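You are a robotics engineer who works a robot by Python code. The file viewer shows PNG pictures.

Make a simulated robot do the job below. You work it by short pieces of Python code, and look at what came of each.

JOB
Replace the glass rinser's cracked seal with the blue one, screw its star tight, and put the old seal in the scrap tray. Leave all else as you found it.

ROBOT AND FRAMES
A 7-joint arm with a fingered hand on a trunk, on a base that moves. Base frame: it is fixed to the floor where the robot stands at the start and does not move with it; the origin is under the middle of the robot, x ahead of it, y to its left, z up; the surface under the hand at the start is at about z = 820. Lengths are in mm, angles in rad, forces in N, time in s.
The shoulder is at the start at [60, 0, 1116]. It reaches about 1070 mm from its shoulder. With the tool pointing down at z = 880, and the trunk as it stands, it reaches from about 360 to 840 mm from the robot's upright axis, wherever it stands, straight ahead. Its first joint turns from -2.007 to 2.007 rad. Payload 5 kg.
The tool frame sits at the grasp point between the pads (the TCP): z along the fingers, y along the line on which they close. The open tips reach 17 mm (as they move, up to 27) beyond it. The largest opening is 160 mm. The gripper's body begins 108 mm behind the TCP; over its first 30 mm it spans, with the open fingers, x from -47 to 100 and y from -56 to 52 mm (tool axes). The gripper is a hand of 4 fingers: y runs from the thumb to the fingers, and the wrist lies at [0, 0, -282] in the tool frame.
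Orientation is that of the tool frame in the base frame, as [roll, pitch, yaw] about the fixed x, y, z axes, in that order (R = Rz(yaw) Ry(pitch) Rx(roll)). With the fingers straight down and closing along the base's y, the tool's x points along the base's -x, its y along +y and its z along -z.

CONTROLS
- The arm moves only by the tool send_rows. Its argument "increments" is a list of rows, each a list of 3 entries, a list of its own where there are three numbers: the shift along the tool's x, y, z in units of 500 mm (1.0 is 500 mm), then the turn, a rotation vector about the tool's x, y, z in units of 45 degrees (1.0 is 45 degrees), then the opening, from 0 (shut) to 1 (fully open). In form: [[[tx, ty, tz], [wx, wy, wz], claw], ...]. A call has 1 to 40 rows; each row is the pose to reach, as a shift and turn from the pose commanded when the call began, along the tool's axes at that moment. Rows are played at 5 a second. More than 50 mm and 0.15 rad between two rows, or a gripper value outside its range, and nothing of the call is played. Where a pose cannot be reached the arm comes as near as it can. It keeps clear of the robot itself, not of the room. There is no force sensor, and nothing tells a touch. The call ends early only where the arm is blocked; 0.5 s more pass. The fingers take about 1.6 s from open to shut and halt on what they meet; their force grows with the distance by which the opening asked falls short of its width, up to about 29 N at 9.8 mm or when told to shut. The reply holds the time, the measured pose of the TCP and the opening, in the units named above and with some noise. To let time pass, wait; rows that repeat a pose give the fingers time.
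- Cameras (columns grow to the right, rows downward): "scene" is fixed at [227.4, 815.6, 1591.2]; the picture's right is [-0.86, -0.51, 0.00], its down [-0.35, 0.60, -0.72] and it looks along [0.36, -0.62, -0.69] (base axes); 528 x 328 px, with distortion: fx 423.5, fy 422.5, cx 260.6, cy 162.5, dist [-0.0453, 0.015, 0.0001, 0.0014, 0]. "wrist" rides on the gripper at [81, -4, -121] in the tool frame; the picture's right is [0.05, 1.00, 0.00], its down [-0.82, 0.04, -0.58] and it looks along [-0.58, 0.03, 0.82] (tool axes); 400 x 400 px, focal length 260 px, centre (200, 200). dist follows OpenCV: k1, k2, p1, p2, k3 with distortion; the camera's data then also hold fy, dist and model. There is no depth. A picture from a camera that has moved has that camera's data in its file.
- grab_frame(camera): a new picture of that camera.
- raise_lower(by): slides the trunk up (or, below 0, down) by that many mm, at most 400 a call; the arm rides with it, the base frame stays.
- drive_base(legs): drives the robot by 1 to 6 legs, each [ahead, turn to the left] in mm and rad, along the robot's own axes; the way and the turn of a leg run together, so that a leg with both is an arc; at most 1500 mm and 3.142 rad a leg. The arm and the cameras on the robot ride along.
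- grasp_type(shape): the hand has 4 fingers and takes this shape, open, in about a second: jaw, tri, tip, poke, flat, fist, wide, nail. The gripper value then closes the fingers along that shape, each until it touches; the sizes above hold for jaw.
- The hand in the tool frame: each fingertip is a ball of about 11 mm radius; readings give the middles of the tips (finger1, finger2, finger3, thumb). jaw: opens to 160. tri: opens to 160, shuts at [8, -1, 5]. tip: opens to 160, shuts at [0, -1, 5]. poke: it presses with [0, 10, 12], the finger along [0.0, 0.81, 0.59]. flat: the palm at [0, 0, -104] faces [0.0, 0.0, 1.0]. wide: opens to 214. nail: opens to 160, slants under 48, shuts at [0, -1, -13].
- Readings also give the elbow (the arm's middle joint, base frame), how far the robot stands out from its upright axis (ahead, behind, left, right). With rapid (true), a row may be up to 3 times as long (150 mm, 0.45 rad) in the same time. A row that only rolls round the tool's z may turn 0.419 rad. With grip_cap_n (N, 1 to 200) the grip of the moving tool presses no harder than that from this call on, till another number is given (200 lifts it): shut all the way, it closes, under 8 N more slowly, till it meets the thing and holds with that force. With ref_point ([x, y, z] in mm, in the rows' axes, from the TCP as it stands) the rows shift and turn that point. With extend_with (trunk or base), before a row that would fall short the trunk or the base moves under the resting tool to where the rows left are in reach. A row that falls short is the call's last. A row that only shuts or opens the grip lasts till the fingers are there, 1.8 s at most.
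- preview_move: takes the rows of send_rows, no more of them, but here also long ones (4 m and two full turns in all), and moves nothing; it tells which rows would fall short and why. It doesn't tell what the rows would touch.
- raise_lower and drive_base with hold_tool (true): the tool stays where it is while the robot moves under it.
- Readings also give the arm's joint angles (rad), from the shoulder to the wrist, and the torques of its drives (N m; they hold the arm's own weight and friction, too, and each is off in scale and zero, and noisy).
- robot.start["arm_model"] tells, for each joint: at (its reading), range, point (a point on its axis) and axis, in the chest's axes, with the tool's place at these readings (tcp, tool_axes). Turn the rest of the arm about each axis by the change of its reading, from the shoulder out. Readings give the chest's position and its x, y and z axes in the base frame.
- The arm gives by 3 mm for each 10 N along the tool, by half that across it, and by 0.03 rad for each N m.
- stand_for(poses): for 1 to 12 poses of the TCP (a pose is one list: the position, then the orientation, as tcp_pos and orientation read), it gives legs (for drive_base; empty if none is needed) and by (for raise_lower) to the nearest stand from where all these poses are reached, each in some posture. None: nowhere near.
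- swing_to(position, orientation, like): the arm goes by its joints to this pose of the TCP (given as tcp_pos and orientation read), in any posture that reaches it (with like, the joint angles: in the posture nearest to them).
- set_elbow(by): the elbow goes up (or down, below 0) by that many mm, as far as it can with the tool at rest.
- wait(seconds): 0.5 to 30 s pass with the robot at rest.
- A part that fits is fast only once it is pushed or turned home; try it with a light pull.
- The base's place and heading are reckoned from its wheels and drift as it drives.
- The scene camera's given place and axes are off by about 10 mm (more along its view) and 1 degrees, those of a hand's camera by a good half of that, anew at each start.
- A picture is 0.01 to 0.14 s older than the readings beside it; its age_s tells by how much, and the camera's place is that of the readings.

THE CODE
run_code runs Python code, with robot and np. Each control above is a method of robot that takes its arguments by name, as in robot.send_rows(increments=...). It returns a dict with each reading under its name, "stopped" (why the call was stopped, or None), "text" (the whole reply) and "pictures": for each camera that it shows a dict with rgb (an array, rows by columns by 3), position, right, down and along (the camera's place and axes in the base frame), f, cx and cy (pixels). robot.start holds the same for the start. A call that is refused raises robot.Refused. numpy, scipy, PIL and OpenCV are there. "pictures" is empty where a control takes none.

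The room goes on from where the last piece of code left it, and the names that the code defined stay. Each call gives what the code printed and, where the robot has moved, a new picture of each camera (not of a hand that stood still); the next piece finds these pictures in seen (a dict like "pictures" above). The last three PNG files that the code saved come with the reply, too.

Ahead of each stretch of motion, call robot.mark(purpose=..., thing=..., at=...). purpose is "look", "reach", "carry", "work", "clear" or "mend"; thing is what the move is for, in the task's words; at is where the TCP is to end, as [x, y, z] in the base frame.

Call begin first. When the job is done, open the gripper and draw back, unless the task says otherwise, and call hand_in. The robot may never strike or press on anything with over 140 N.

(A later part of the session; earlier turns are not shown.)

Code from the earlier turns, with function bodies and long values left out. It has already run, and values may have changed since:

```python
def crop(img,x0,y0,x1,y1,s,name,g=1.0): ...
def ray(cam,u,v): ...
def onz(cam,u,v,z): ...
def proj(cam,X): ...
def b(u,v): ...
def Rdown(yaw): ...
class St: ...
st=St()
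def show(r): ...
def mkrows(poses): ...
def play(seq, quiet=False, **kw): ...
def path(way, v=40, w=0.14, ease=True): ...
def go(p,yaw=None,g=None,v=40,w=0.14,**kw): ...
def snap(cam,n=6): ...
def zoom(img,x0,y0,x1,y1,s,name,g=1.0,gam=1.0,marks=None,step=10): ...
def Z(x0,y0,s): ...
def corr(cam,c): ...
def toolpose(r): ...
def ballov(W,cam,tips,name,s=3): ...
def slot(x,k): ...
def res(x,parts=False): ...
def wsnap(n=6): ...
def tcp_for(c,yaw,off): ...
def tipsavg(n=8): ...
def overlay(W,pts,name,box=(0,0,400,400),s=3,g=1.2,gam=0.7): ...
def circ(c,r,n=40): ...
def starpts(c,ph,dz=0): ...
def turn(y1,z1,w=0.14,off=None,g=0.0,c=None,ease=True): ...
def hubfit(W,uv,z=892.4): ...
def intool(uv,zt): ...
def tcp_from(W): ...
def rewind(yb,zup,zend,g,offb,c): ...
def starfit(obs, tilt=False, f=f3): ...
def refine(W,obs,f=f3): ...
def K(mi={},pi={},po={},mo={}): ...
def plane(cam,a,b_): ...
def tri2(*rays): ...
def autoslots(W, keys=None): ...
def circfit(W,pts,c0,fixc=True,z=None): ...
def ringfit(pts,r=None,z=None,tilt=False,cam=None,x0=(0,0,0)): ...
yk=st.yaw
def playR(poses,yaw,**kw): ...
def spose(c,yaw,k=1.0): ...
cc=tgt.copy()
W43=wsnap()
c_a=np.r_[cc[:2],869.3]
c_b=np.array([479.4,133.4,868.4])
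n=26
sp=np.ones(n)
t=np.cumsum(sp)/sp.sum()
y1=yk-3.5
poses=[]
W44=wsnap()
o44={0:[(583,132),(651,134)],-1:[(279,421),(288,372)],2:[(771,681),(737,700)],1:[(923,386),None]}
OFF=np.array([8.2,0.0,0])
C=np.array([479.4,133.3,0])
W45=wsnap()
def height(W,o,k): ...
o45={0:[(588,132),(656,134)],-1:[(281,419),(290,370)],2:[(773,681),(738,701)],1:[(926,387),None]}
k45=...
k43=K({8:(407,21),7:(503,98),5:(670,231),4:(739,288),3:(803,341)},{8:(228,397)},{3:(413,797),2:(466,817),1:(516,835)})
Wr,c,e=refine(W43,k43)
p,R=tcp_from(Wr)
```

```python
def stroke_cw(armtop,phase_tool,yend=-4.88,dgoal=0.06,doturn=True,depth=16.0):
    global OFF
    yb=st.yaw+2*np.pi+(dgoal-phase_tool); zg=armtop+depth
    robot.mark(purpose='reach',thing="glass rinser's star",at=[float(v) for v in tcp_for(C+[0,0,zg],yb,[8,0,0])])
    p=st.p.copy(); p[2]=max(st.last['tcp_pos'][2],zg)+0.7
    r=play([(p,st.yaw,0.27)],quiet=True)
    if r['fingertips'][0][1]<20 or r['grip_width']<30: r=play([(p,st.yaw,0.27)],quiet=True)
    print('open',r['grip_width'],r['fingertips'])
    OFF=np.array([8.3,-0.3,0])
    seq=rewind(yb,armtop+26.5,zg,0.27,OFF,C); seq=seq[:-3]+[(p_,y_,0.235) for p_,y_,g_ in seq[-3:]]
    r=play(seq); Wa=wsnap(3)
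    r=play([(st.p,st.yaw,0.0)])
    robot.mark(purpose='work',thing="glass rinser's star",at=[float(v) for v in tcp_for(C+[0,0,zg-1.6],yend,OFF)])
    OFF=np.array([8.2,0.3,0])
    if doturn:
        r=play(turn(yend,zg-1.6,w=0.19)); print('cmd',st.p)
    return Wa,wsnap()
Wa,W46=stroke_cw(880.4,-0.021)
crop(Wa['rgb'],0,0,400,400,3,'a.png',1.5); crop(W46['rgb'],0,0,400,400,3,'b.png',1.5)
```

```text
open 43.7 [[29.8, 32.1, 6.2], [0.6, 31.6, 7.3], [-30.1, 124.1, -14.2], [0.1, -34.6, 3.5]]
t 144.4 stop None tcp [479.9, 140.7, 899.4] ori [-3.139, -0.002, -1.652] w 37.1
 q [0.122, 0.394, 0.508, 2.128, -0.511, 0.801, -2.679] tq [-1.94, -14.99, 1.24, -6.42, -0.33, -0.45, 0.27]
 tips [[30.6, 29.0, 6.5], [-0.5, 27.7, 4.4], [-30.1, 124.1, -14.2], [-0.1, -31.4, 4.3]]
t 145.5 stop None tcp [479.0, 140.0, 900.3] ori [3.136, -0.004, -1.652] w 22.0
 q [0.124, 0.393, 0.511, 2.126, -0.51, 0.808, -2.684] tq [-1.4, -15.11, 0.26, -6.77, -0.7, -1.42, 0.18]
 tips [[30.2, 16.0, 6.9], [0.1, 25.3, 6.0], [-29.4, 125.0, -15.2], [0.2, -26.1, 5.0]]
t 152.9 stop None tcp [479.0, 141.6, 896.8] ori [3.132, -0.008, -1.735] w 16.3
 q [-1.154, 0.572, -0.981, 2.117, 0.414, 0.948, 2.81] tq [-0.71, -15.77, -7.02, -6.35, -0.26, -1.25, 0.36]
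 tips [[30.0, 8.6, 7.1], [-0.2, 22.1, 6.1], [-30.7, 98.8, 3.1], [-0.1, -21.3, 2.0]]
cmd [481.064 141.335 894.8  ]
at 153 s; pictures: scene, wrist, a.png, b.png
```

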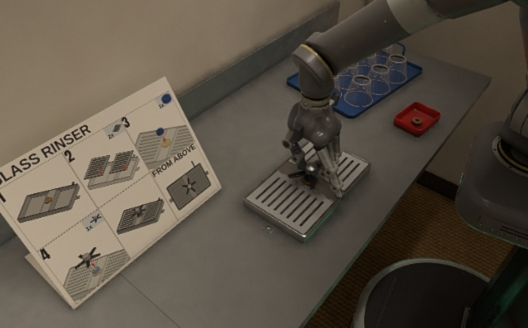

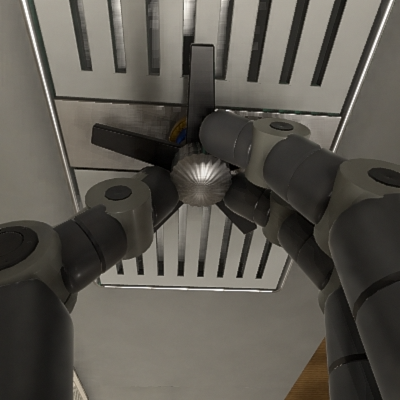

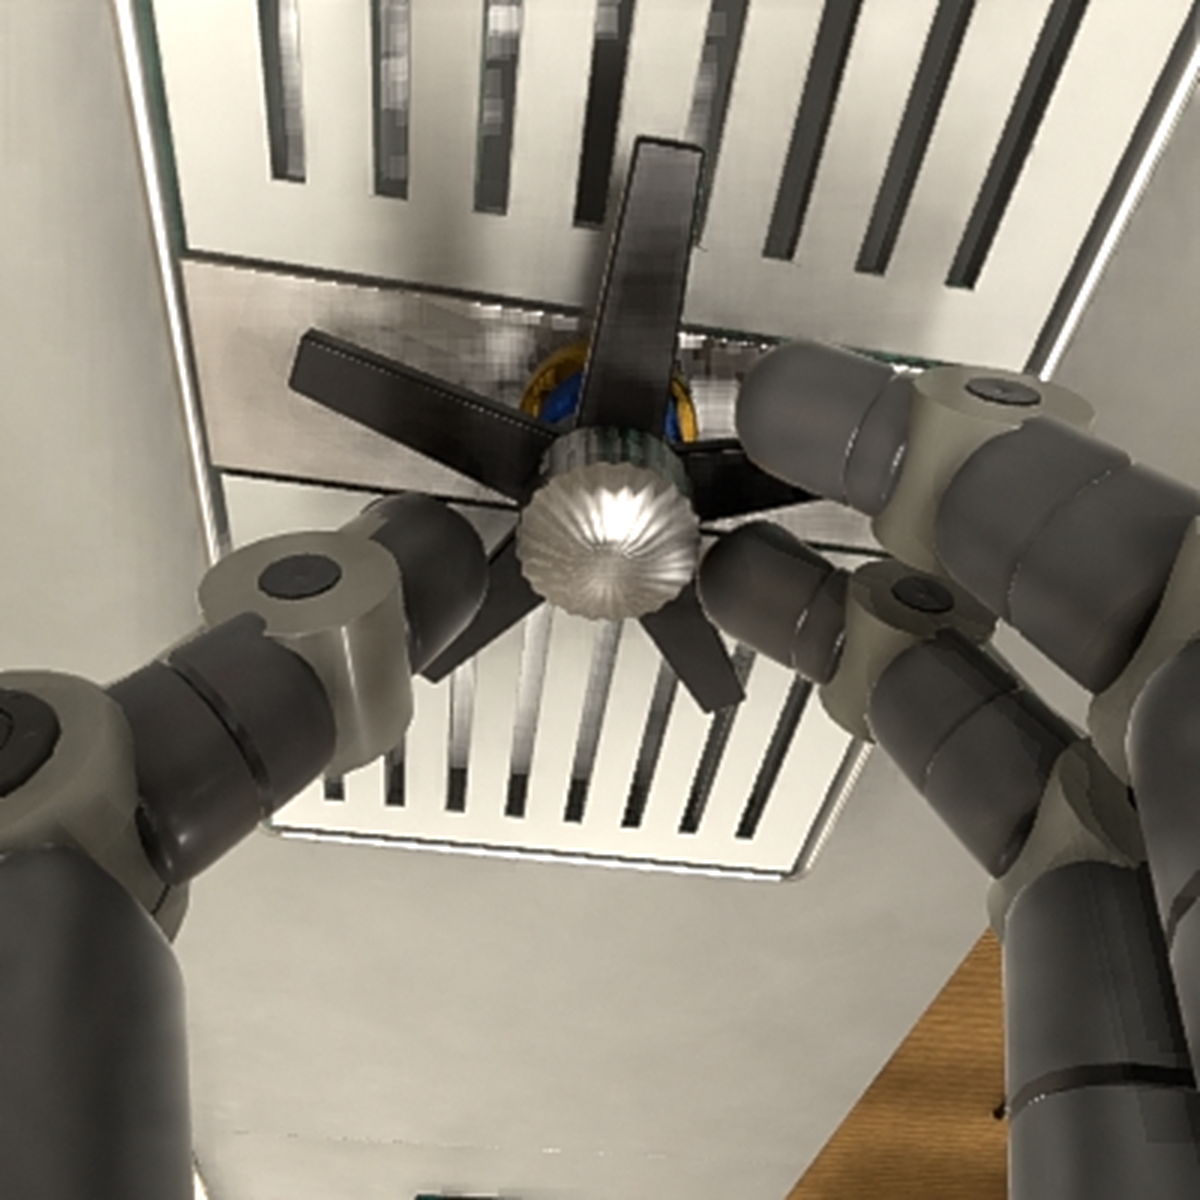

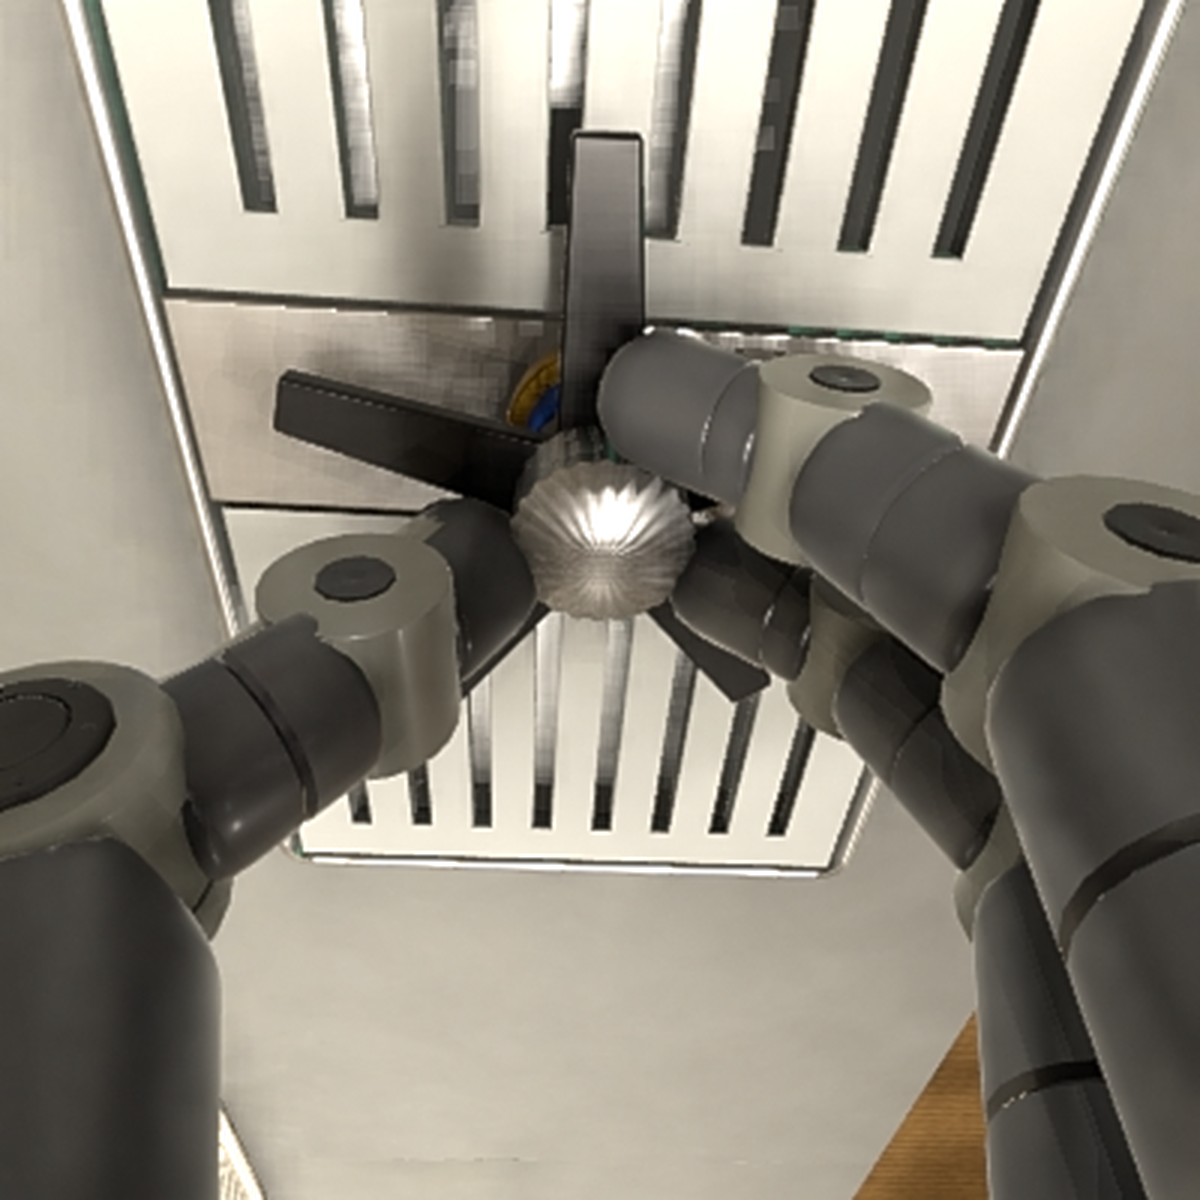

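```python
oa={0:[(638,141),(704,150)],-1:[(289,382),(304,336)],2:[(746,698),(706,713)]}
ka=K({8:(288,181),7:(390,197),6:(490,212),5:(588,226),3:(778,258),2:(871,273),1:(961,287)},{},{8:(335,799),7:(395,804),6:(455,810),5:(514,815),4:(574,821),3:(631,826),2:(688,832),1:(745,837)})
_=height(Wa,oa,ka)
o46={0:[(574,135),(641,137)],-1:[(274,428),(283,379)],2:[(770,681),(737,702)]}
k46=K({8:(260,211),7:(362,218),6:(463,225),3:(758,245),2:(853,251),1:(947,257)},{},{8:(362,823),7:(422,824),6:(482,826),5:(542,828),4:(602,830),3:(660,831),2:(718,833),1:(776,835)})
_=height(W46,o46,k46)
```

```text
tcp [481.239 140.6   898.363] star [479.902 133.28  880.604] in tool [ 7.439  0.843 17.74   0.103] phase -1.754 0.21 0.5
tcp [480.958 141.066 896.349] star [479.83  133.215 879.48 ] in tool [ 7.809 -0.298 16.924 -0.037] phase -1.694 0.13 0.45
at 153 s; pictures: none, as the robot has not moved
```

```python
Wa,W47=stroke_cw(879.4,-0.037,yend=-4.92,dgoal=0.02,depth=16.6)
crop(Wa['rgb'],0,0,400,400,3,'a.png',1.5); crop(W47['rgb'],0,0,400,400,3,'b.png',1.5)
```

```text
open 44.0 [[30.1, 32.1, 5.6], [-0.1, 32.1, 5.7], [-29.8, 124.8, -14.5], [-0.6, -33.8, 4.2]]
t 160.0 stop None tcp [479.4, 142.1, 895.2] ori [-3.14, -0.002, -1.683] w 36.5
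 q [-0.019, 0.377, 0.351, 2.129, -0.412, 0.777, -2.719] tq [-1.7, -18.86, 0.75, -7.71, -0.38, -0.39, 0.27]
 tips [[30.3, 28.9, 6.2], [0.4, 28.8, 6.3], [-29.6, 121.7, -12.5], [0.0, -30.8, 4.0]]
t 161.3 stop None tcp [479.3, 142.2, 895.1] ori [-3.14, -0.002, -1.683] w 18.5
 q [-0.019, 0.377, 0.351, 2.129, -0.412, 0.777, -2.719] tq [-1.52, -19.52, 0.27, -7.16, -0.42, -0.37, 0.23]
 tips [[30.4, 14.1, 6.9], [0.1, 22.8, 6.6], [-30.1, 124.7, -13.8], [-0.5, -25.7, 5.3]]
t 168.7 stop None tcp [481.5, 141.7, 894.4] ori [3.128, -0.005, -1.781] w 16.6
 q [-1.237, 0.672, -1.11, 2.115, 0.529, 1.037, 2.712] tq [-1.03, -17.1, -9.65, -6.42, -0.62, -0.87, 0.24]
 tips [[30.3, 9.8, 6.0], [0.3, 21.5, 5.9], [-30.3, 108.3, -1.7], [1.0, -21.8, 3.0]]
cmd [481.384 141.262 894.4  ]
at 169 s; pictures: scene, wrist, a.png, b.png
```

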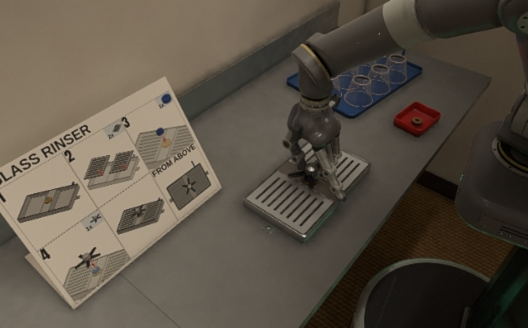

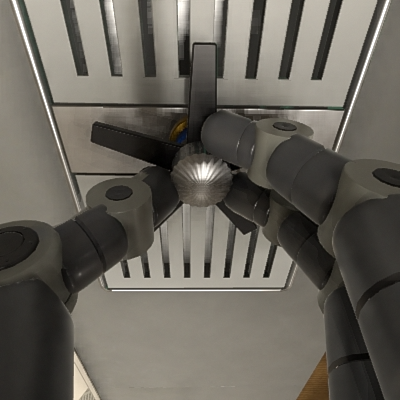

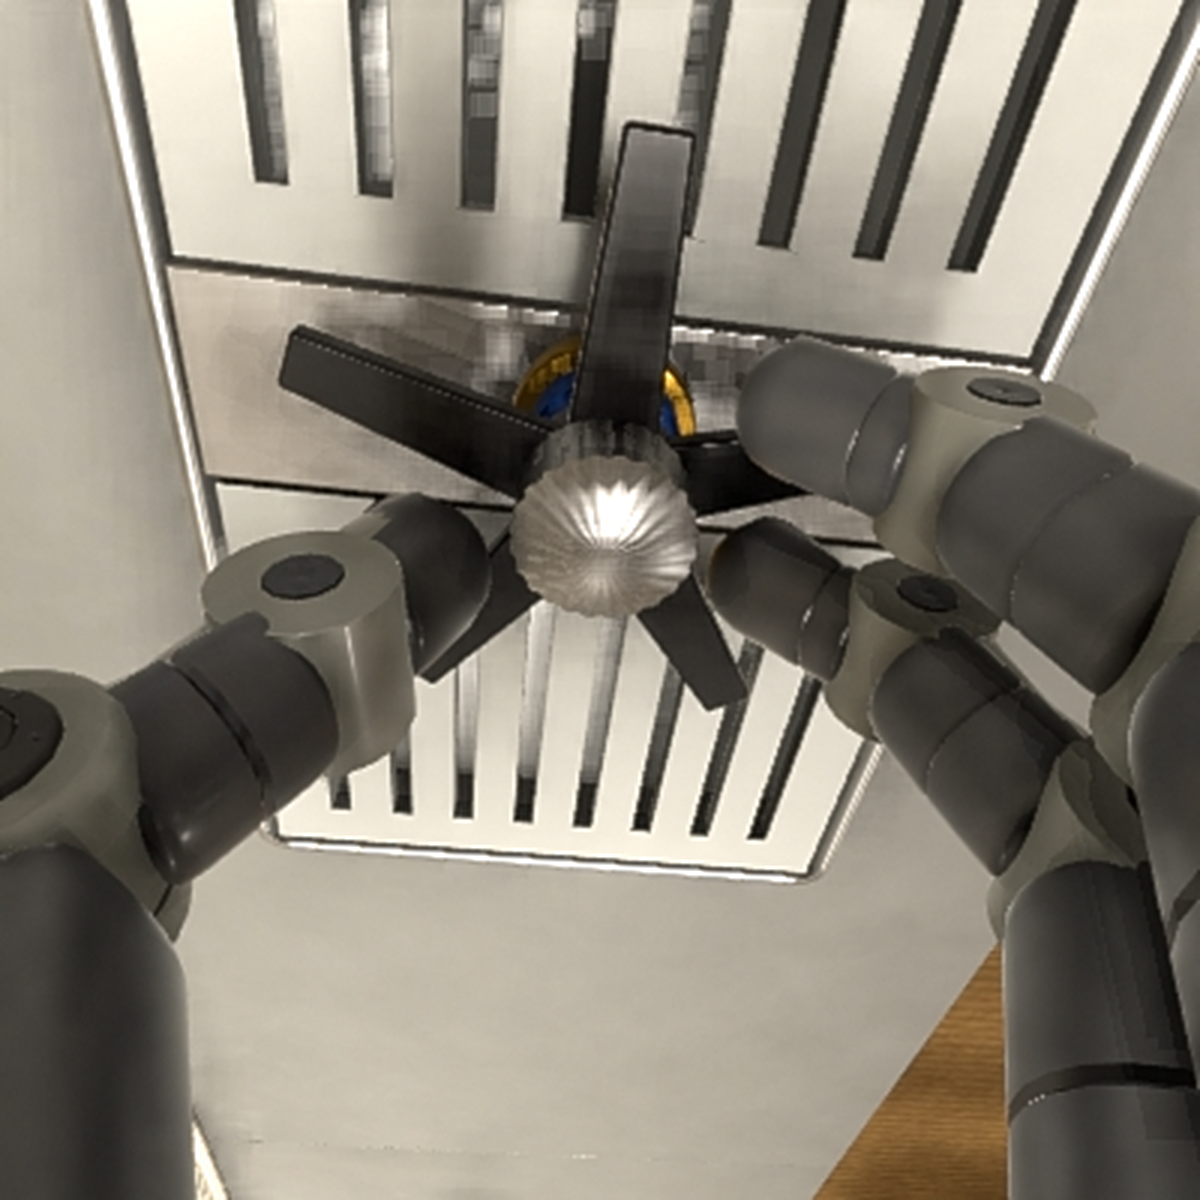

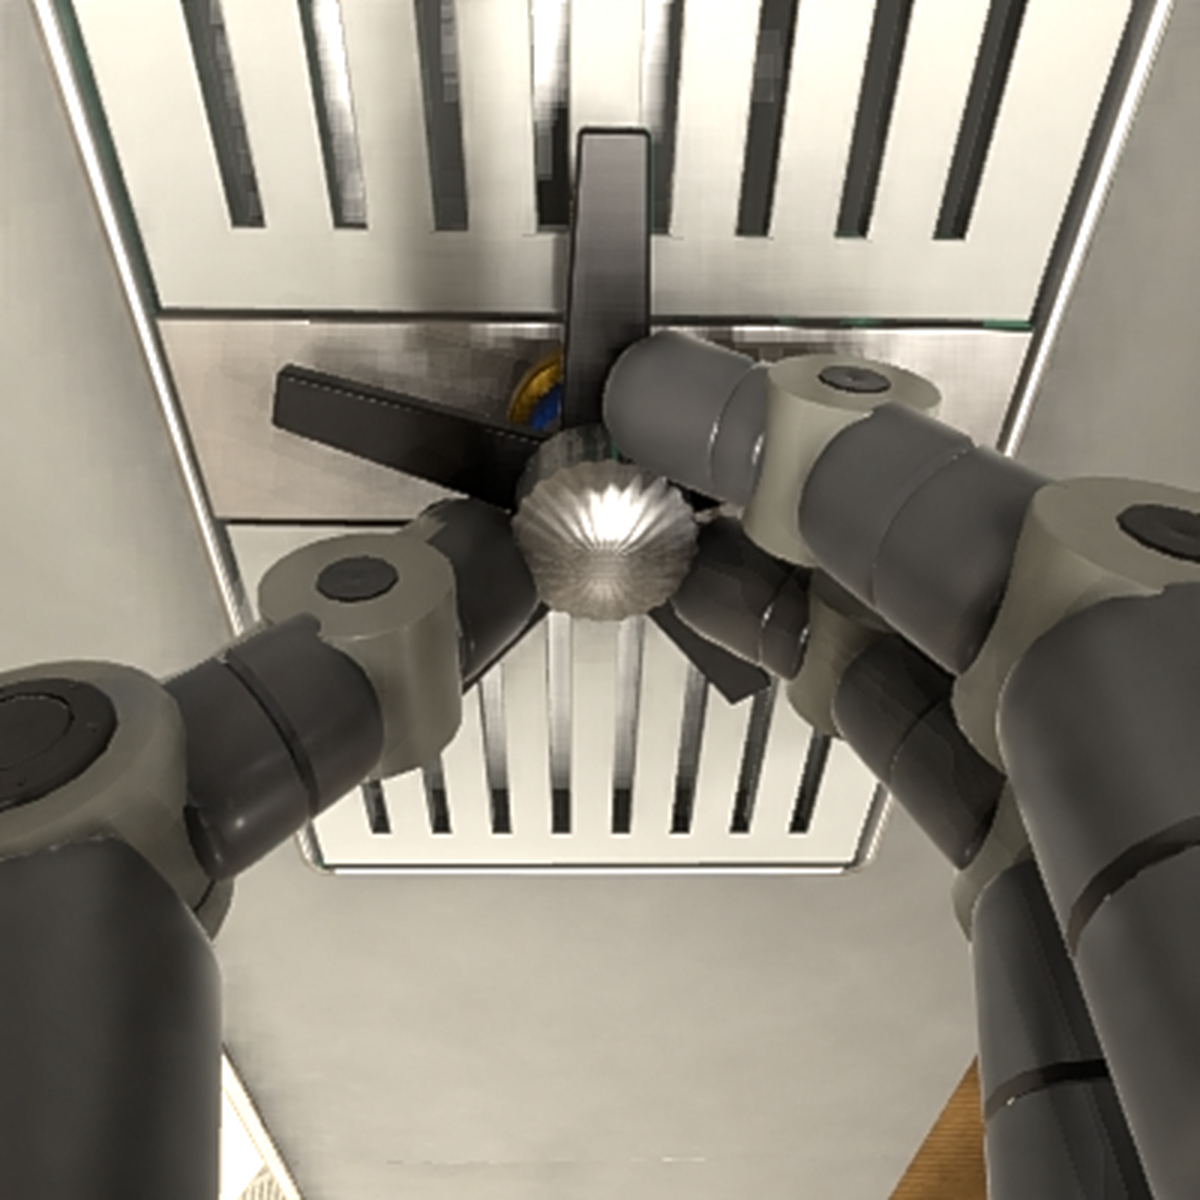

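```python
o47={0:[(580,131),(649,133)],-1:[(273,423),(283,374)],2:[(770,683),(736,703)]}
k47=K({8:(247,227),7:(349,228),6:(451,230),3:(752,236),2:(851,237),1:(949,239)},{},{8:(381,832),7:(441,832),6:(501,832),5:(561,832),4:(620,832),3:(679,832),2:(739,832),1:(798,832)})
s_,x_=height(W47,o47,k47)
Wa,Wb=stroke_cw(877.8,x_[3],dgoal=0.02,depth=16.3,doturn=False)
r=play(turn(-2.0,893.2,w=0.19)); print('cmd',st.p)
W48=wsnap(); crop(Wa['rgb'],0,0,400,400,3,'a.png',1.5); crop(W48['rgb'],0,0,400,400,3,'b.png',1.5)
```

```text
tcp [481.319 141.432 893.911] star [479.507 133.251 877.75 ] in tool [ 8.365 -0.059 16.168 -0.026] phase -1.751 0.1 0.47
open 44.6 [[30.5, 32.4, 6.7], [-0.3, 33.3, 6.4], [-30.0, 119.3, -10.6], [-0.1, -35.5, 4.3]]
t 175.4 stop None tcp [480.3, 141.6, 893.7] ori [-3.137, -0.003, -1.731] w 37.6
 q [-0.049, 0.374, 0.314, 2.131, -0.389, 0.768, -2.688] tq [-1.79, -20.12, 0.03, -6.86, -0.22, -0.41, 0.27]
 tips [[29.7, 29.1, 6.0], [0.0, 28.7, 6.2], [-29.6, 124.8, -15.1], [0.5, -30.5, 4.2]]
t 176.7 stop None tcp [480.3, 142.1, 893.9] ori [-3.137, -0.003, -1.732] w 20.1
 q [-0.049, 0.374, 0.314, 2.131, -0.387, 0.768, -2.686] tq [-1.7, -18.64, -0.33, -7.33, -0.48, -0.45, 0.27]
 tips [[30.2, 12.7, 6.5], [-0.1, 23.4, 6.7], [-29.6, 124.8, -15.1], [-0.1, -26.0, 4.5]]
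t 180.9 stop None tcp [476.4, 126.6, 893.1] ori [3.136, -0.007, 1.14] w 17.5
 q [-0.689, 0.37, -0.443, 2.166, 0.068, 0.75, 0.298] tq [-0.95, -18.12, -4.96, -6.77, -0.71, -0.34, 0.28]
 tips [[30.0, 9.0, 6.1], [0.5, 21.8, 5.9], [-31.3, 94.4, 4.7], [0.6, -22.9, 3.3]]
cmd [475.715 125.969 893.2  ]
at 181 s; pictures: scene, wrist, a.png, b.png
```

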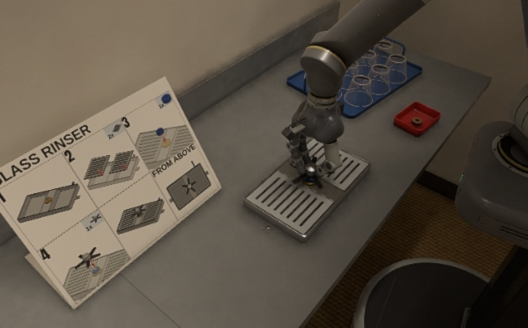

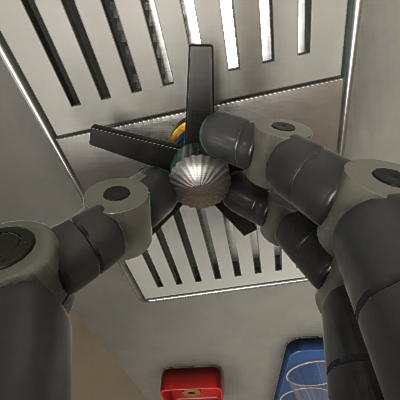

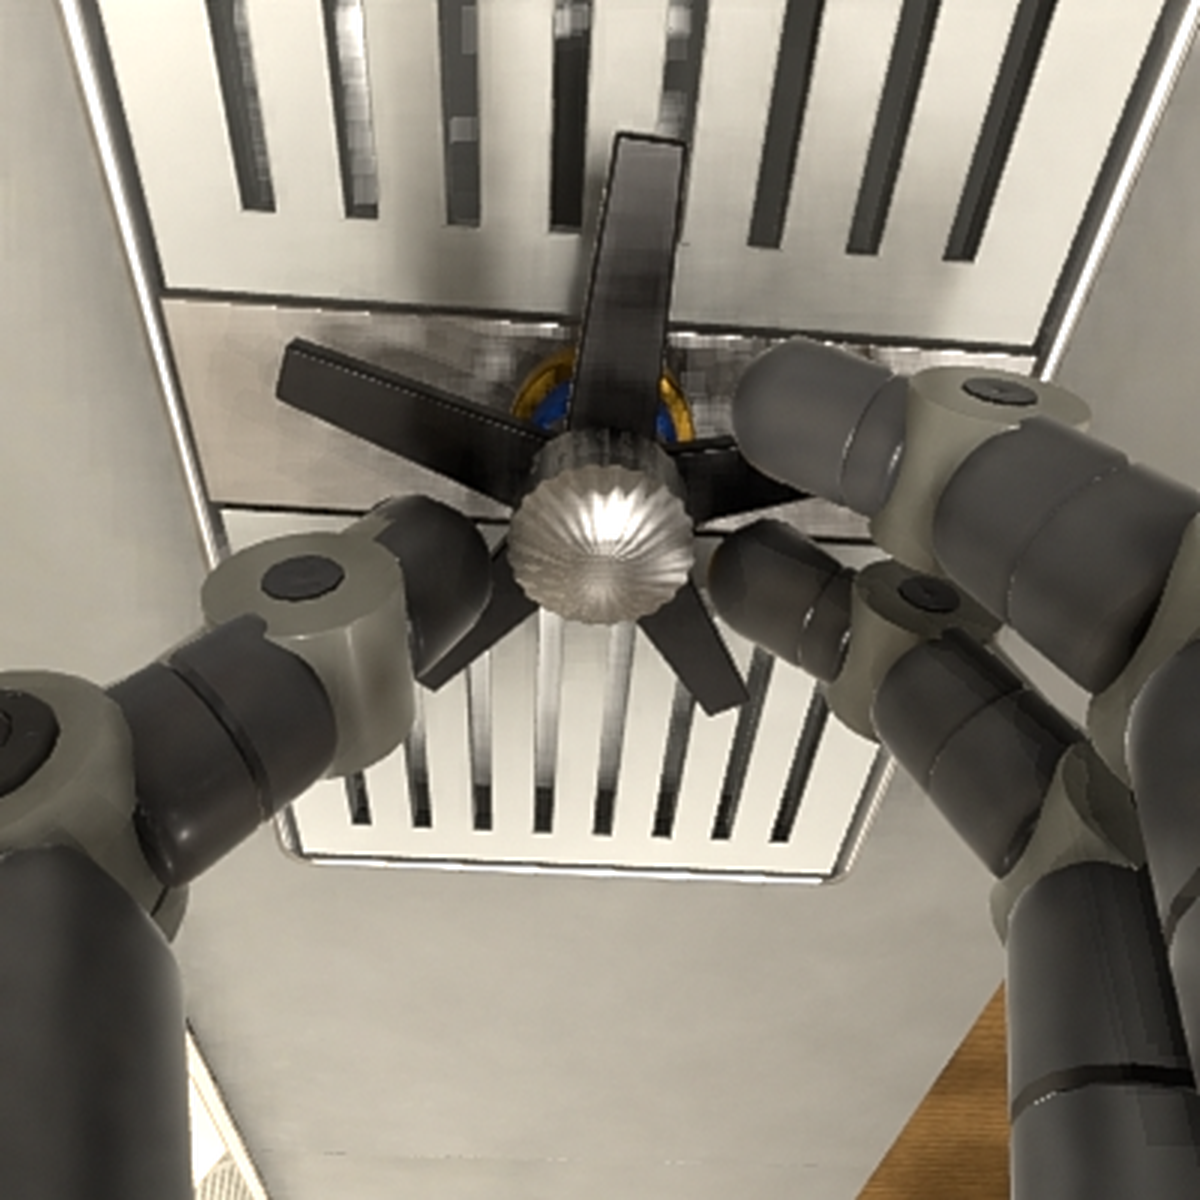

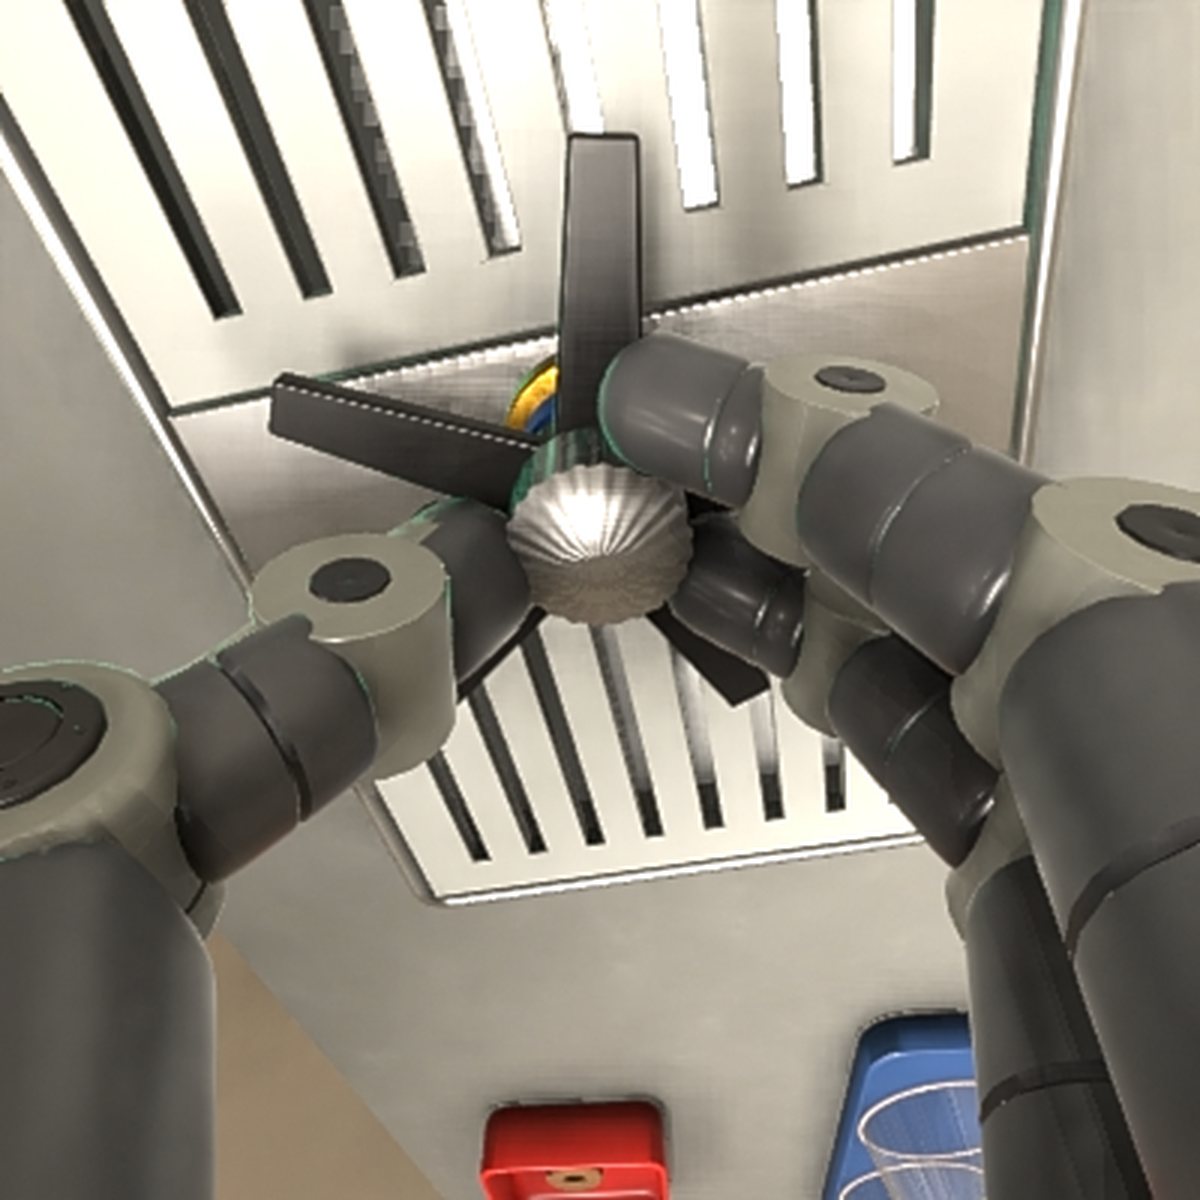

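```python
def leftarm(W):
    g_=W['rgb'].mean(2)[110:175,96:104].mean(1); 
    dark=g_<0.5*(np.percentile(g_,10)+np.percentile(g_,85)); idx=np.where(dark)[0]
    return (110+idx.min(),110+idx.max()) if len(idx) else None
print(leftarm(W48)); OFF=np.array([8.0,-0.5,0])
Ws=[]
while st.yaw>-4.8:
    r=play(turn(st.yaw-0.5,892.8,w=0.17),quiet=True); W=wsnap(3); Ws.append(W)
    la=leftarm(W); ym=(r['orientation'][2]+np.pi-st.yaw+np.pi)%(2*np.pi)-np.pi
    print(round(st.yaw,2),'tq7',r['joint torques'][6],'yaw lag',round(ym,3),r['tcp_pos'],la,r['fingertips'],r['stopped'])
    if r['joint torques'][6]>0.48 or r['stopped'] or ym>0.02 or (la and la[0]>130): break
crop(Ws[-1]['rgb'],0,0,400,400,3,'a.png',1.5)
```

```text
(np.int64(125), np.int64(174))
-2.5 tq7 0.37 yaw lag -0.002 [472.4, 128.5, 894.5] (np.int64(110), np.int64(147)) [[30.0, 9.0, 6.1], [0.5, 21.8, 5.9], [-31.3, 94.4, 4.7], [0.6, -22.9, 3.3]] None
-3.0 tq7 0.32 yaw lag -0.005 [471.0, 132.6, 893.5] (np.int64(120), np.int64(174)) [[30.0, 9.0, 6.1], [0.5, 21.8, 5.9], [-31.3, 94.4, 4.7], [0.6, -22.9, 3.3]] None
-3.5 tq7 0.34 yaw lag -0.002 [471.0, 135.0, 892.9] (np.int64(110), np.int64(174)) [[30.0, 9.0, 6.1], [0.5, 21.8, 5.9], [-31.3, 94.4, 4.7], [0.6, -22.9, 3.3]] None
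-4.0 tq7 0.36 yaw lag -0.001 [473.6, 139.4, 892.3] (np.int64(125), np.int64(167)) [[30.0, 9.0, 6.1], [0.5, 21.8, 5.9], [-31.3, 94.4, 4.7], [0.6, -22.9, 3.3]] None
-4.5 tq7 2.47 yaw lag 0.068 [475.3, 141.6, 892.3] (np.int64(130), np.int64(152)) [[29.4, 7.5, 4.6], [-0.3, 25.1, 6.5], [-31.3, 94.4, 4.7], [0.6, -22.9, 3.3]] None
at 187 s; pictures: scene, wrist, a.png
```

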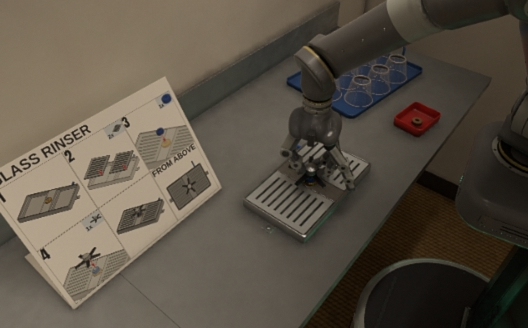

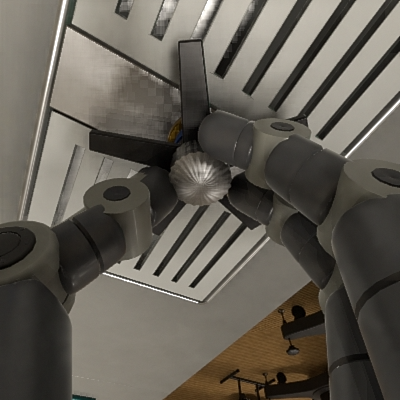

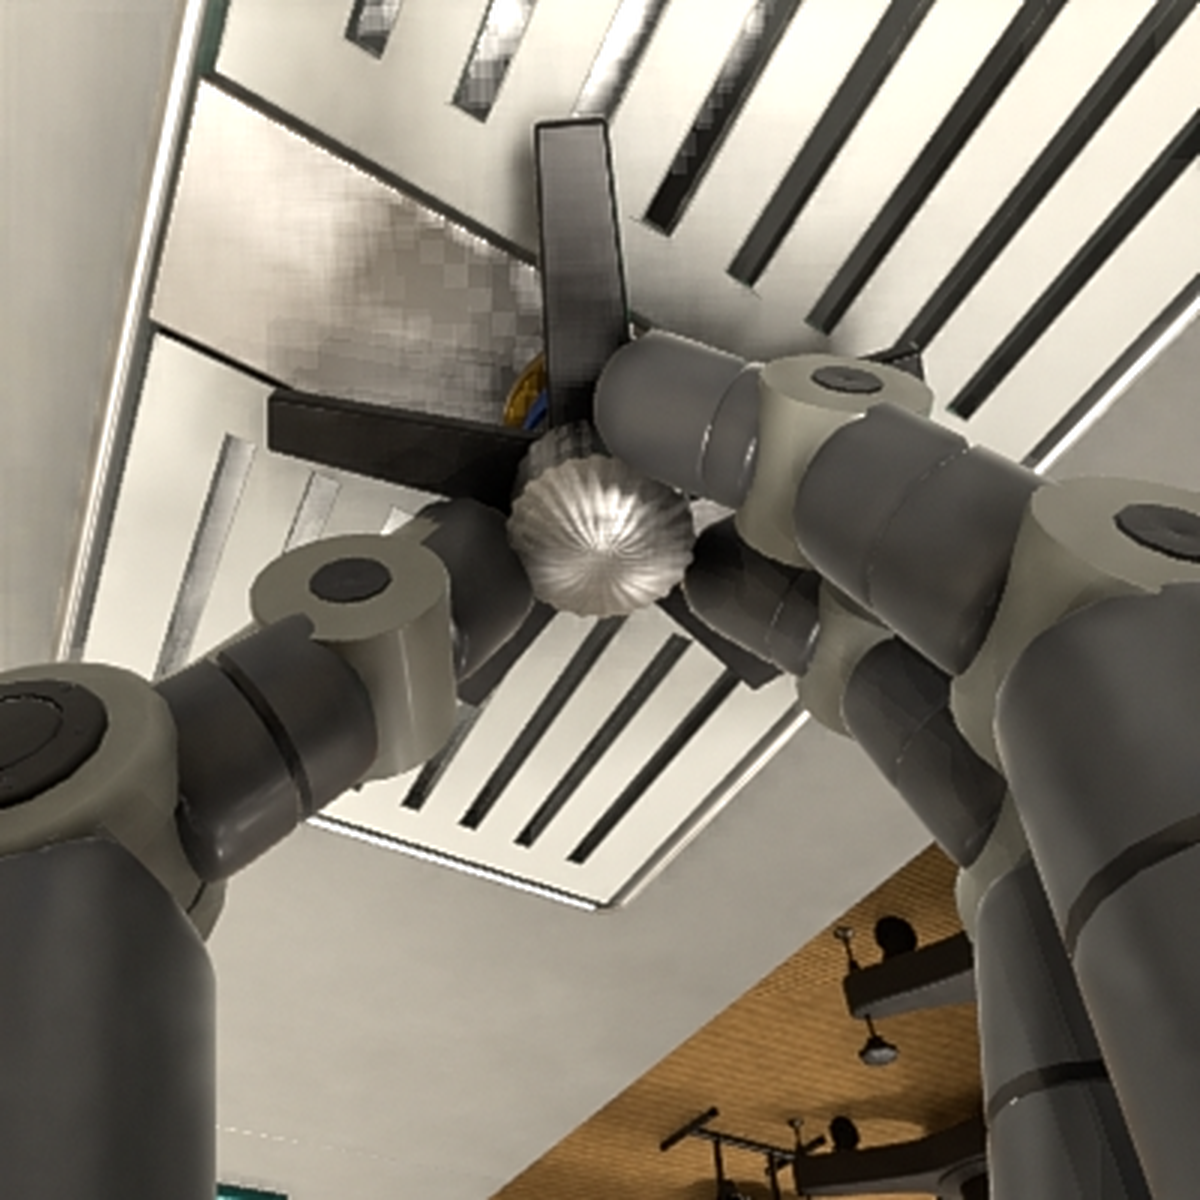

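```python
W49=Ws[-1]
o49={0:[(536,127),(606,122)],-1:[(268,446),(271,400)],2:[(785,672),(753,689)],1:[(917,350),None]}
k49=K({8:(362,47),7:(468,112),5:(657,226),4:(741,279),3:(818,327),1:(957,414)},{8:(241,439),7:(324,477)},{4:(410,808),3:(467,825),2:(522,843),1:(576,861)})
_=height(W49,o49,k49); print(starfit(o49,True))
```

```text
tcp [476.716 142.307 892.622] star [480.092 133.686 876.669] in tool [ 9.275 -0.946 15.915 -0.117] phase -1.172 0.31 0.69
(array([ 9.266, -0.883, 15.928, -0.116,  0.011, -0.007]), np.float64(0.6518529693484552))
at 187 s; pictures: none, as the robot has not moved
```

```python
robot.mark(purpose='clear',thing="glass rinser's star",at=[470,110,1020])
y_=st.yaw+0.06; p=tcp_for(C+[0,0,894.0],y_,OFF)
r=play([(p,y_,0.12),(p,y_,0.25)],quiet=True); print(r['grip_width'],r['fingertips'],r['joint torques'])
if r['grip_width']<30: r=play([(p,y_,0.25)],quiet=True); print(r['grip_width'])
r=play([(p+[0,0,6],y_,0.25),(p+[0,0,18],y_,0.27)]+[(p+[-1*k,-4*k,18+17*k],y_+0.02*k*k*0.5,min(1,0.27+0.2*k)) for k in range(1,7)]+[(p+[-7,-27,128],y_+0.42,1.0)])
W50=wsnap(); crop(W50['rgb'],0,0,400,400,3,'a.png',1.4)
S50=snap('scene',16); crop(S50['rgb'],0,0,528,328,3,'b.png',1.5); zoom(S50['rgb'],275,140,345,210,14,'c.png',1.6,0.7)
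```

```text
43.1 [[29.4, 33.4, 4.7], [0.0, 31.3, 6.3], [-30.8, 124.0, -15.0], [0.2, -34.6, 5.6]] [-1.97, -14.57, -6.9, -4.05, -0.62, 0.22, 0.45]
t 190.4 stop None tcp [469.5, 113.9, 1022.9] ori [3.138, 0.001, -0.875] w 159.3
 q [-1.403, 0.29, -1.272, 2.073, 0.0, 1.185, 2.086] tq [-1.78, -10.46, -5.49, -8.77, -0.46, -0.27, 0.34]
 tips [[29.8, 91.5, 6.6], [-0.3, 90.1, 5.6], [-29.7, 123.7, -14.4], [-0.6, -93.1, 4.1]]
at 190 s; pictures: scene, wrist, a.png, b.png, c.png
```

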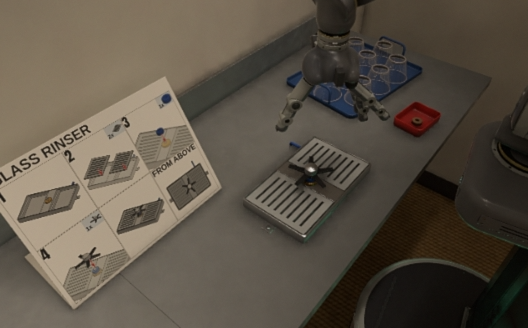

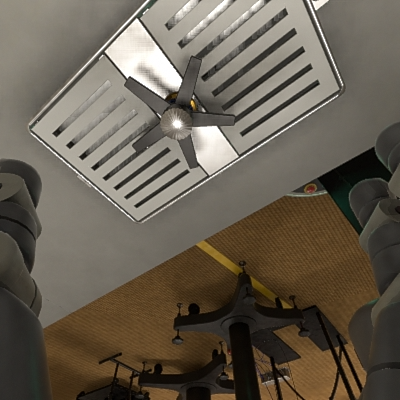

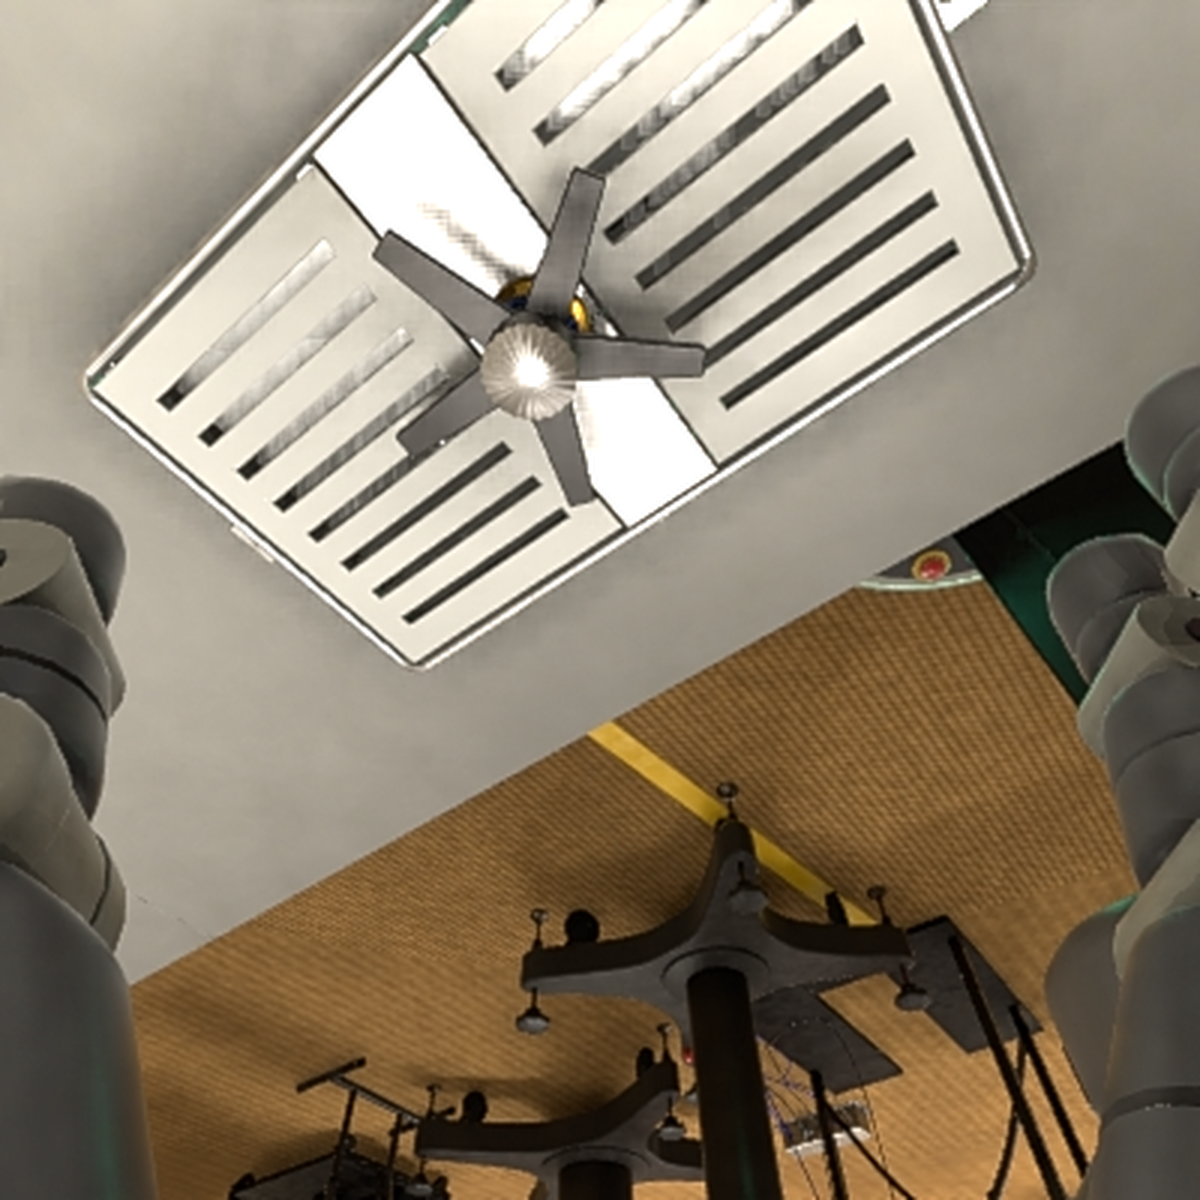

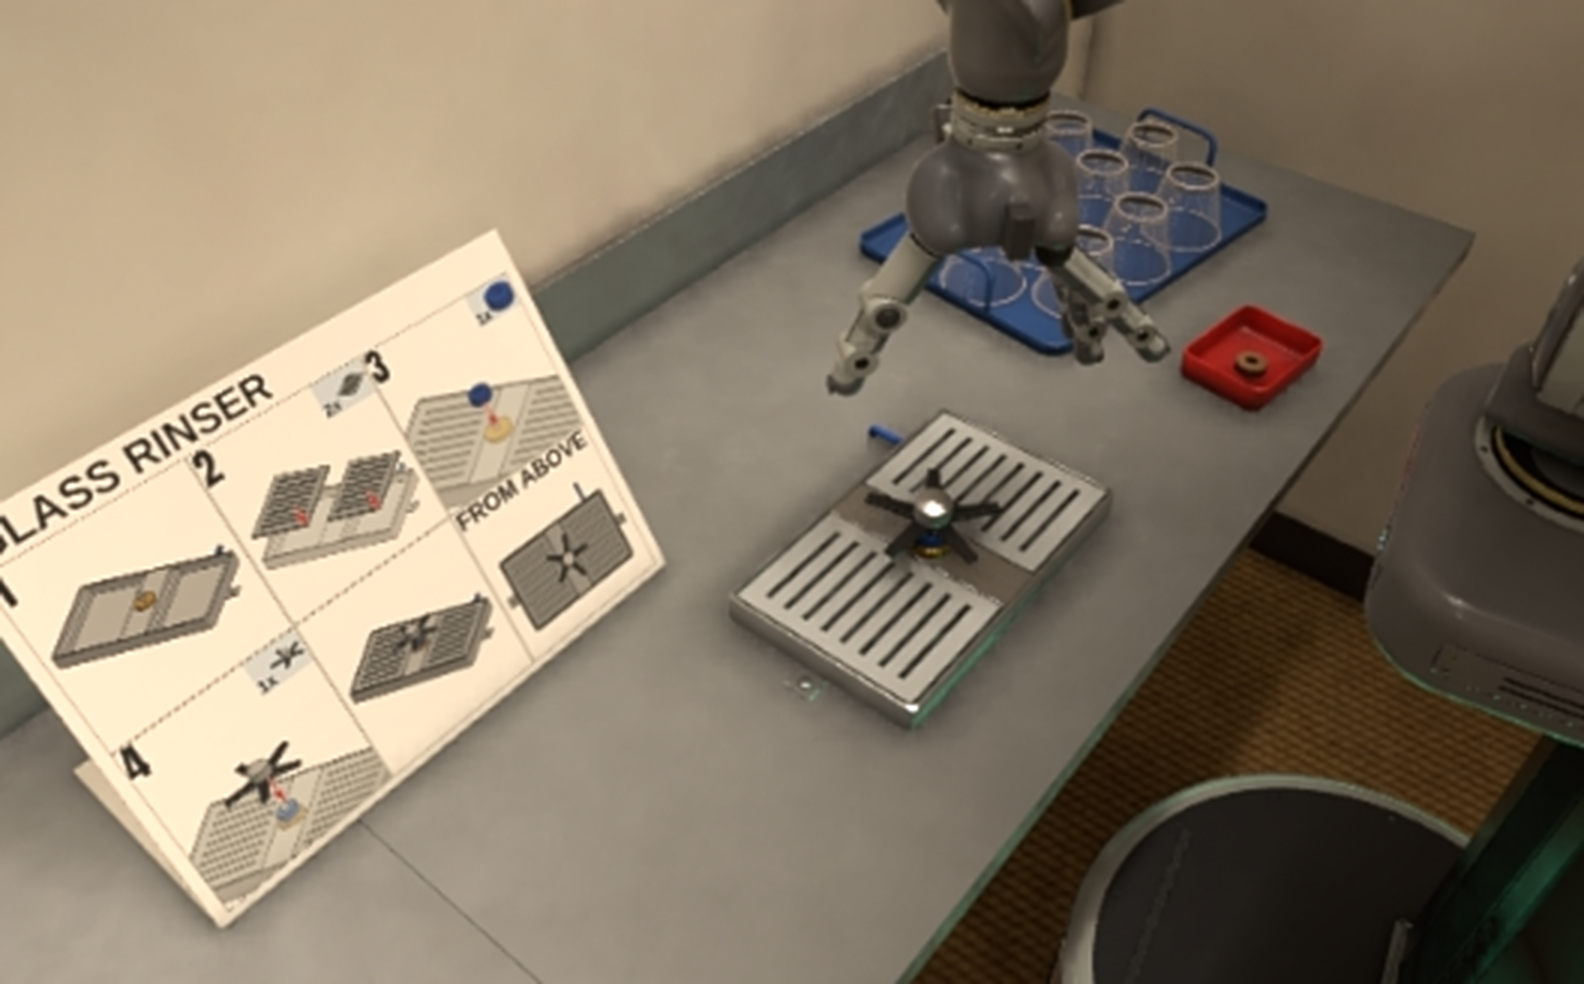

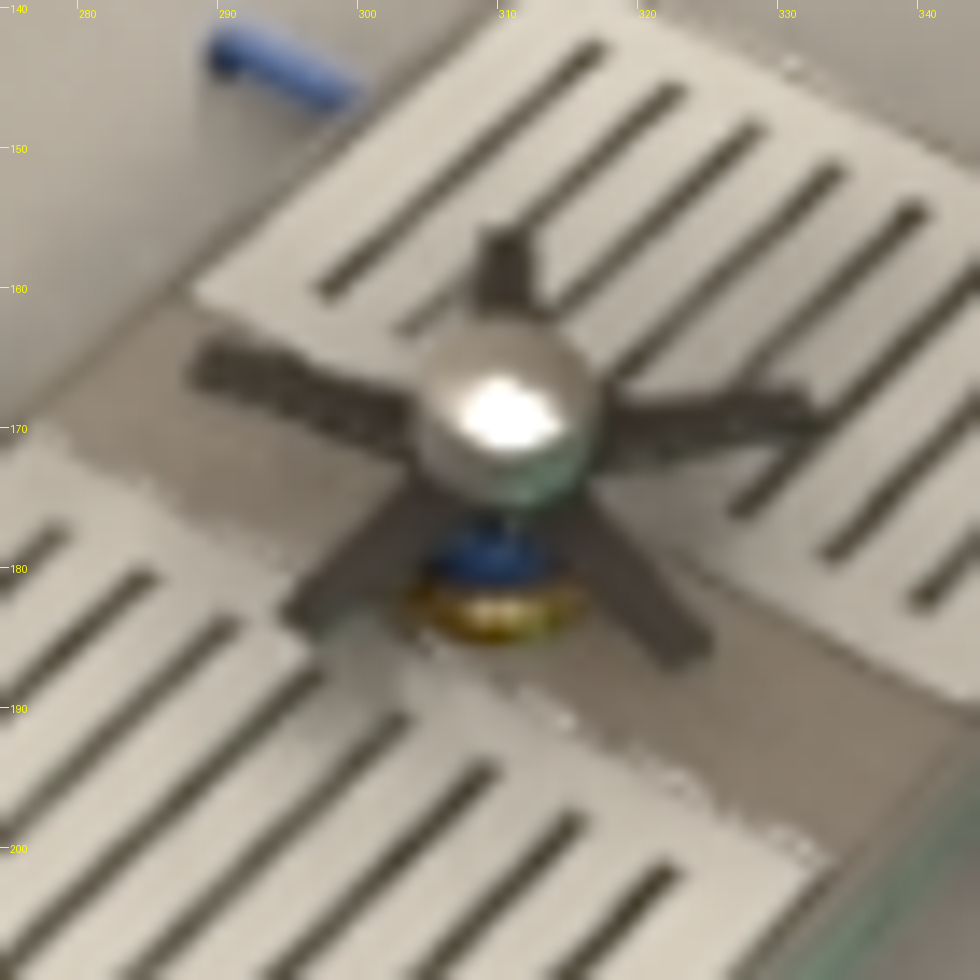

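```python
o50={0:[(574,170),(606,179)],1:[(705,348),(703,375)],2:[(595,498),(569,504)],-2:[(412,457),(397,436)],-1:[(374,255),(388,234)]}
k50=K({8:(502,83),7:(540,137),5:(610,236),4:(642,283),3:(671,326),1:(726,403)},{8:(327,247),7:(370,293),6:(406,335),3:(507,448),2:(537,482),1:(564,515)},{8:(165,404),7:(205,439),6:(244,473),5:(281,505),4:(315,537),3:(348,566),2:(379,594),1:(409,620)},{5:(858,33),4:(885,92),3:(911,147),2:(933,198),1:(955,246)})
_=height(W50,o50,k50)
```

```text
tcp [ 470.109  112.603 1022.075] star [479.859 133.692 875.813] in tool [ -9.804 -20.533 146.338   0.295] phase -1.168 0.41 0.44
at 190 s; pictures: none, as the robot has not moved
```

Request:
hand_in()

```text
Handed in.
```

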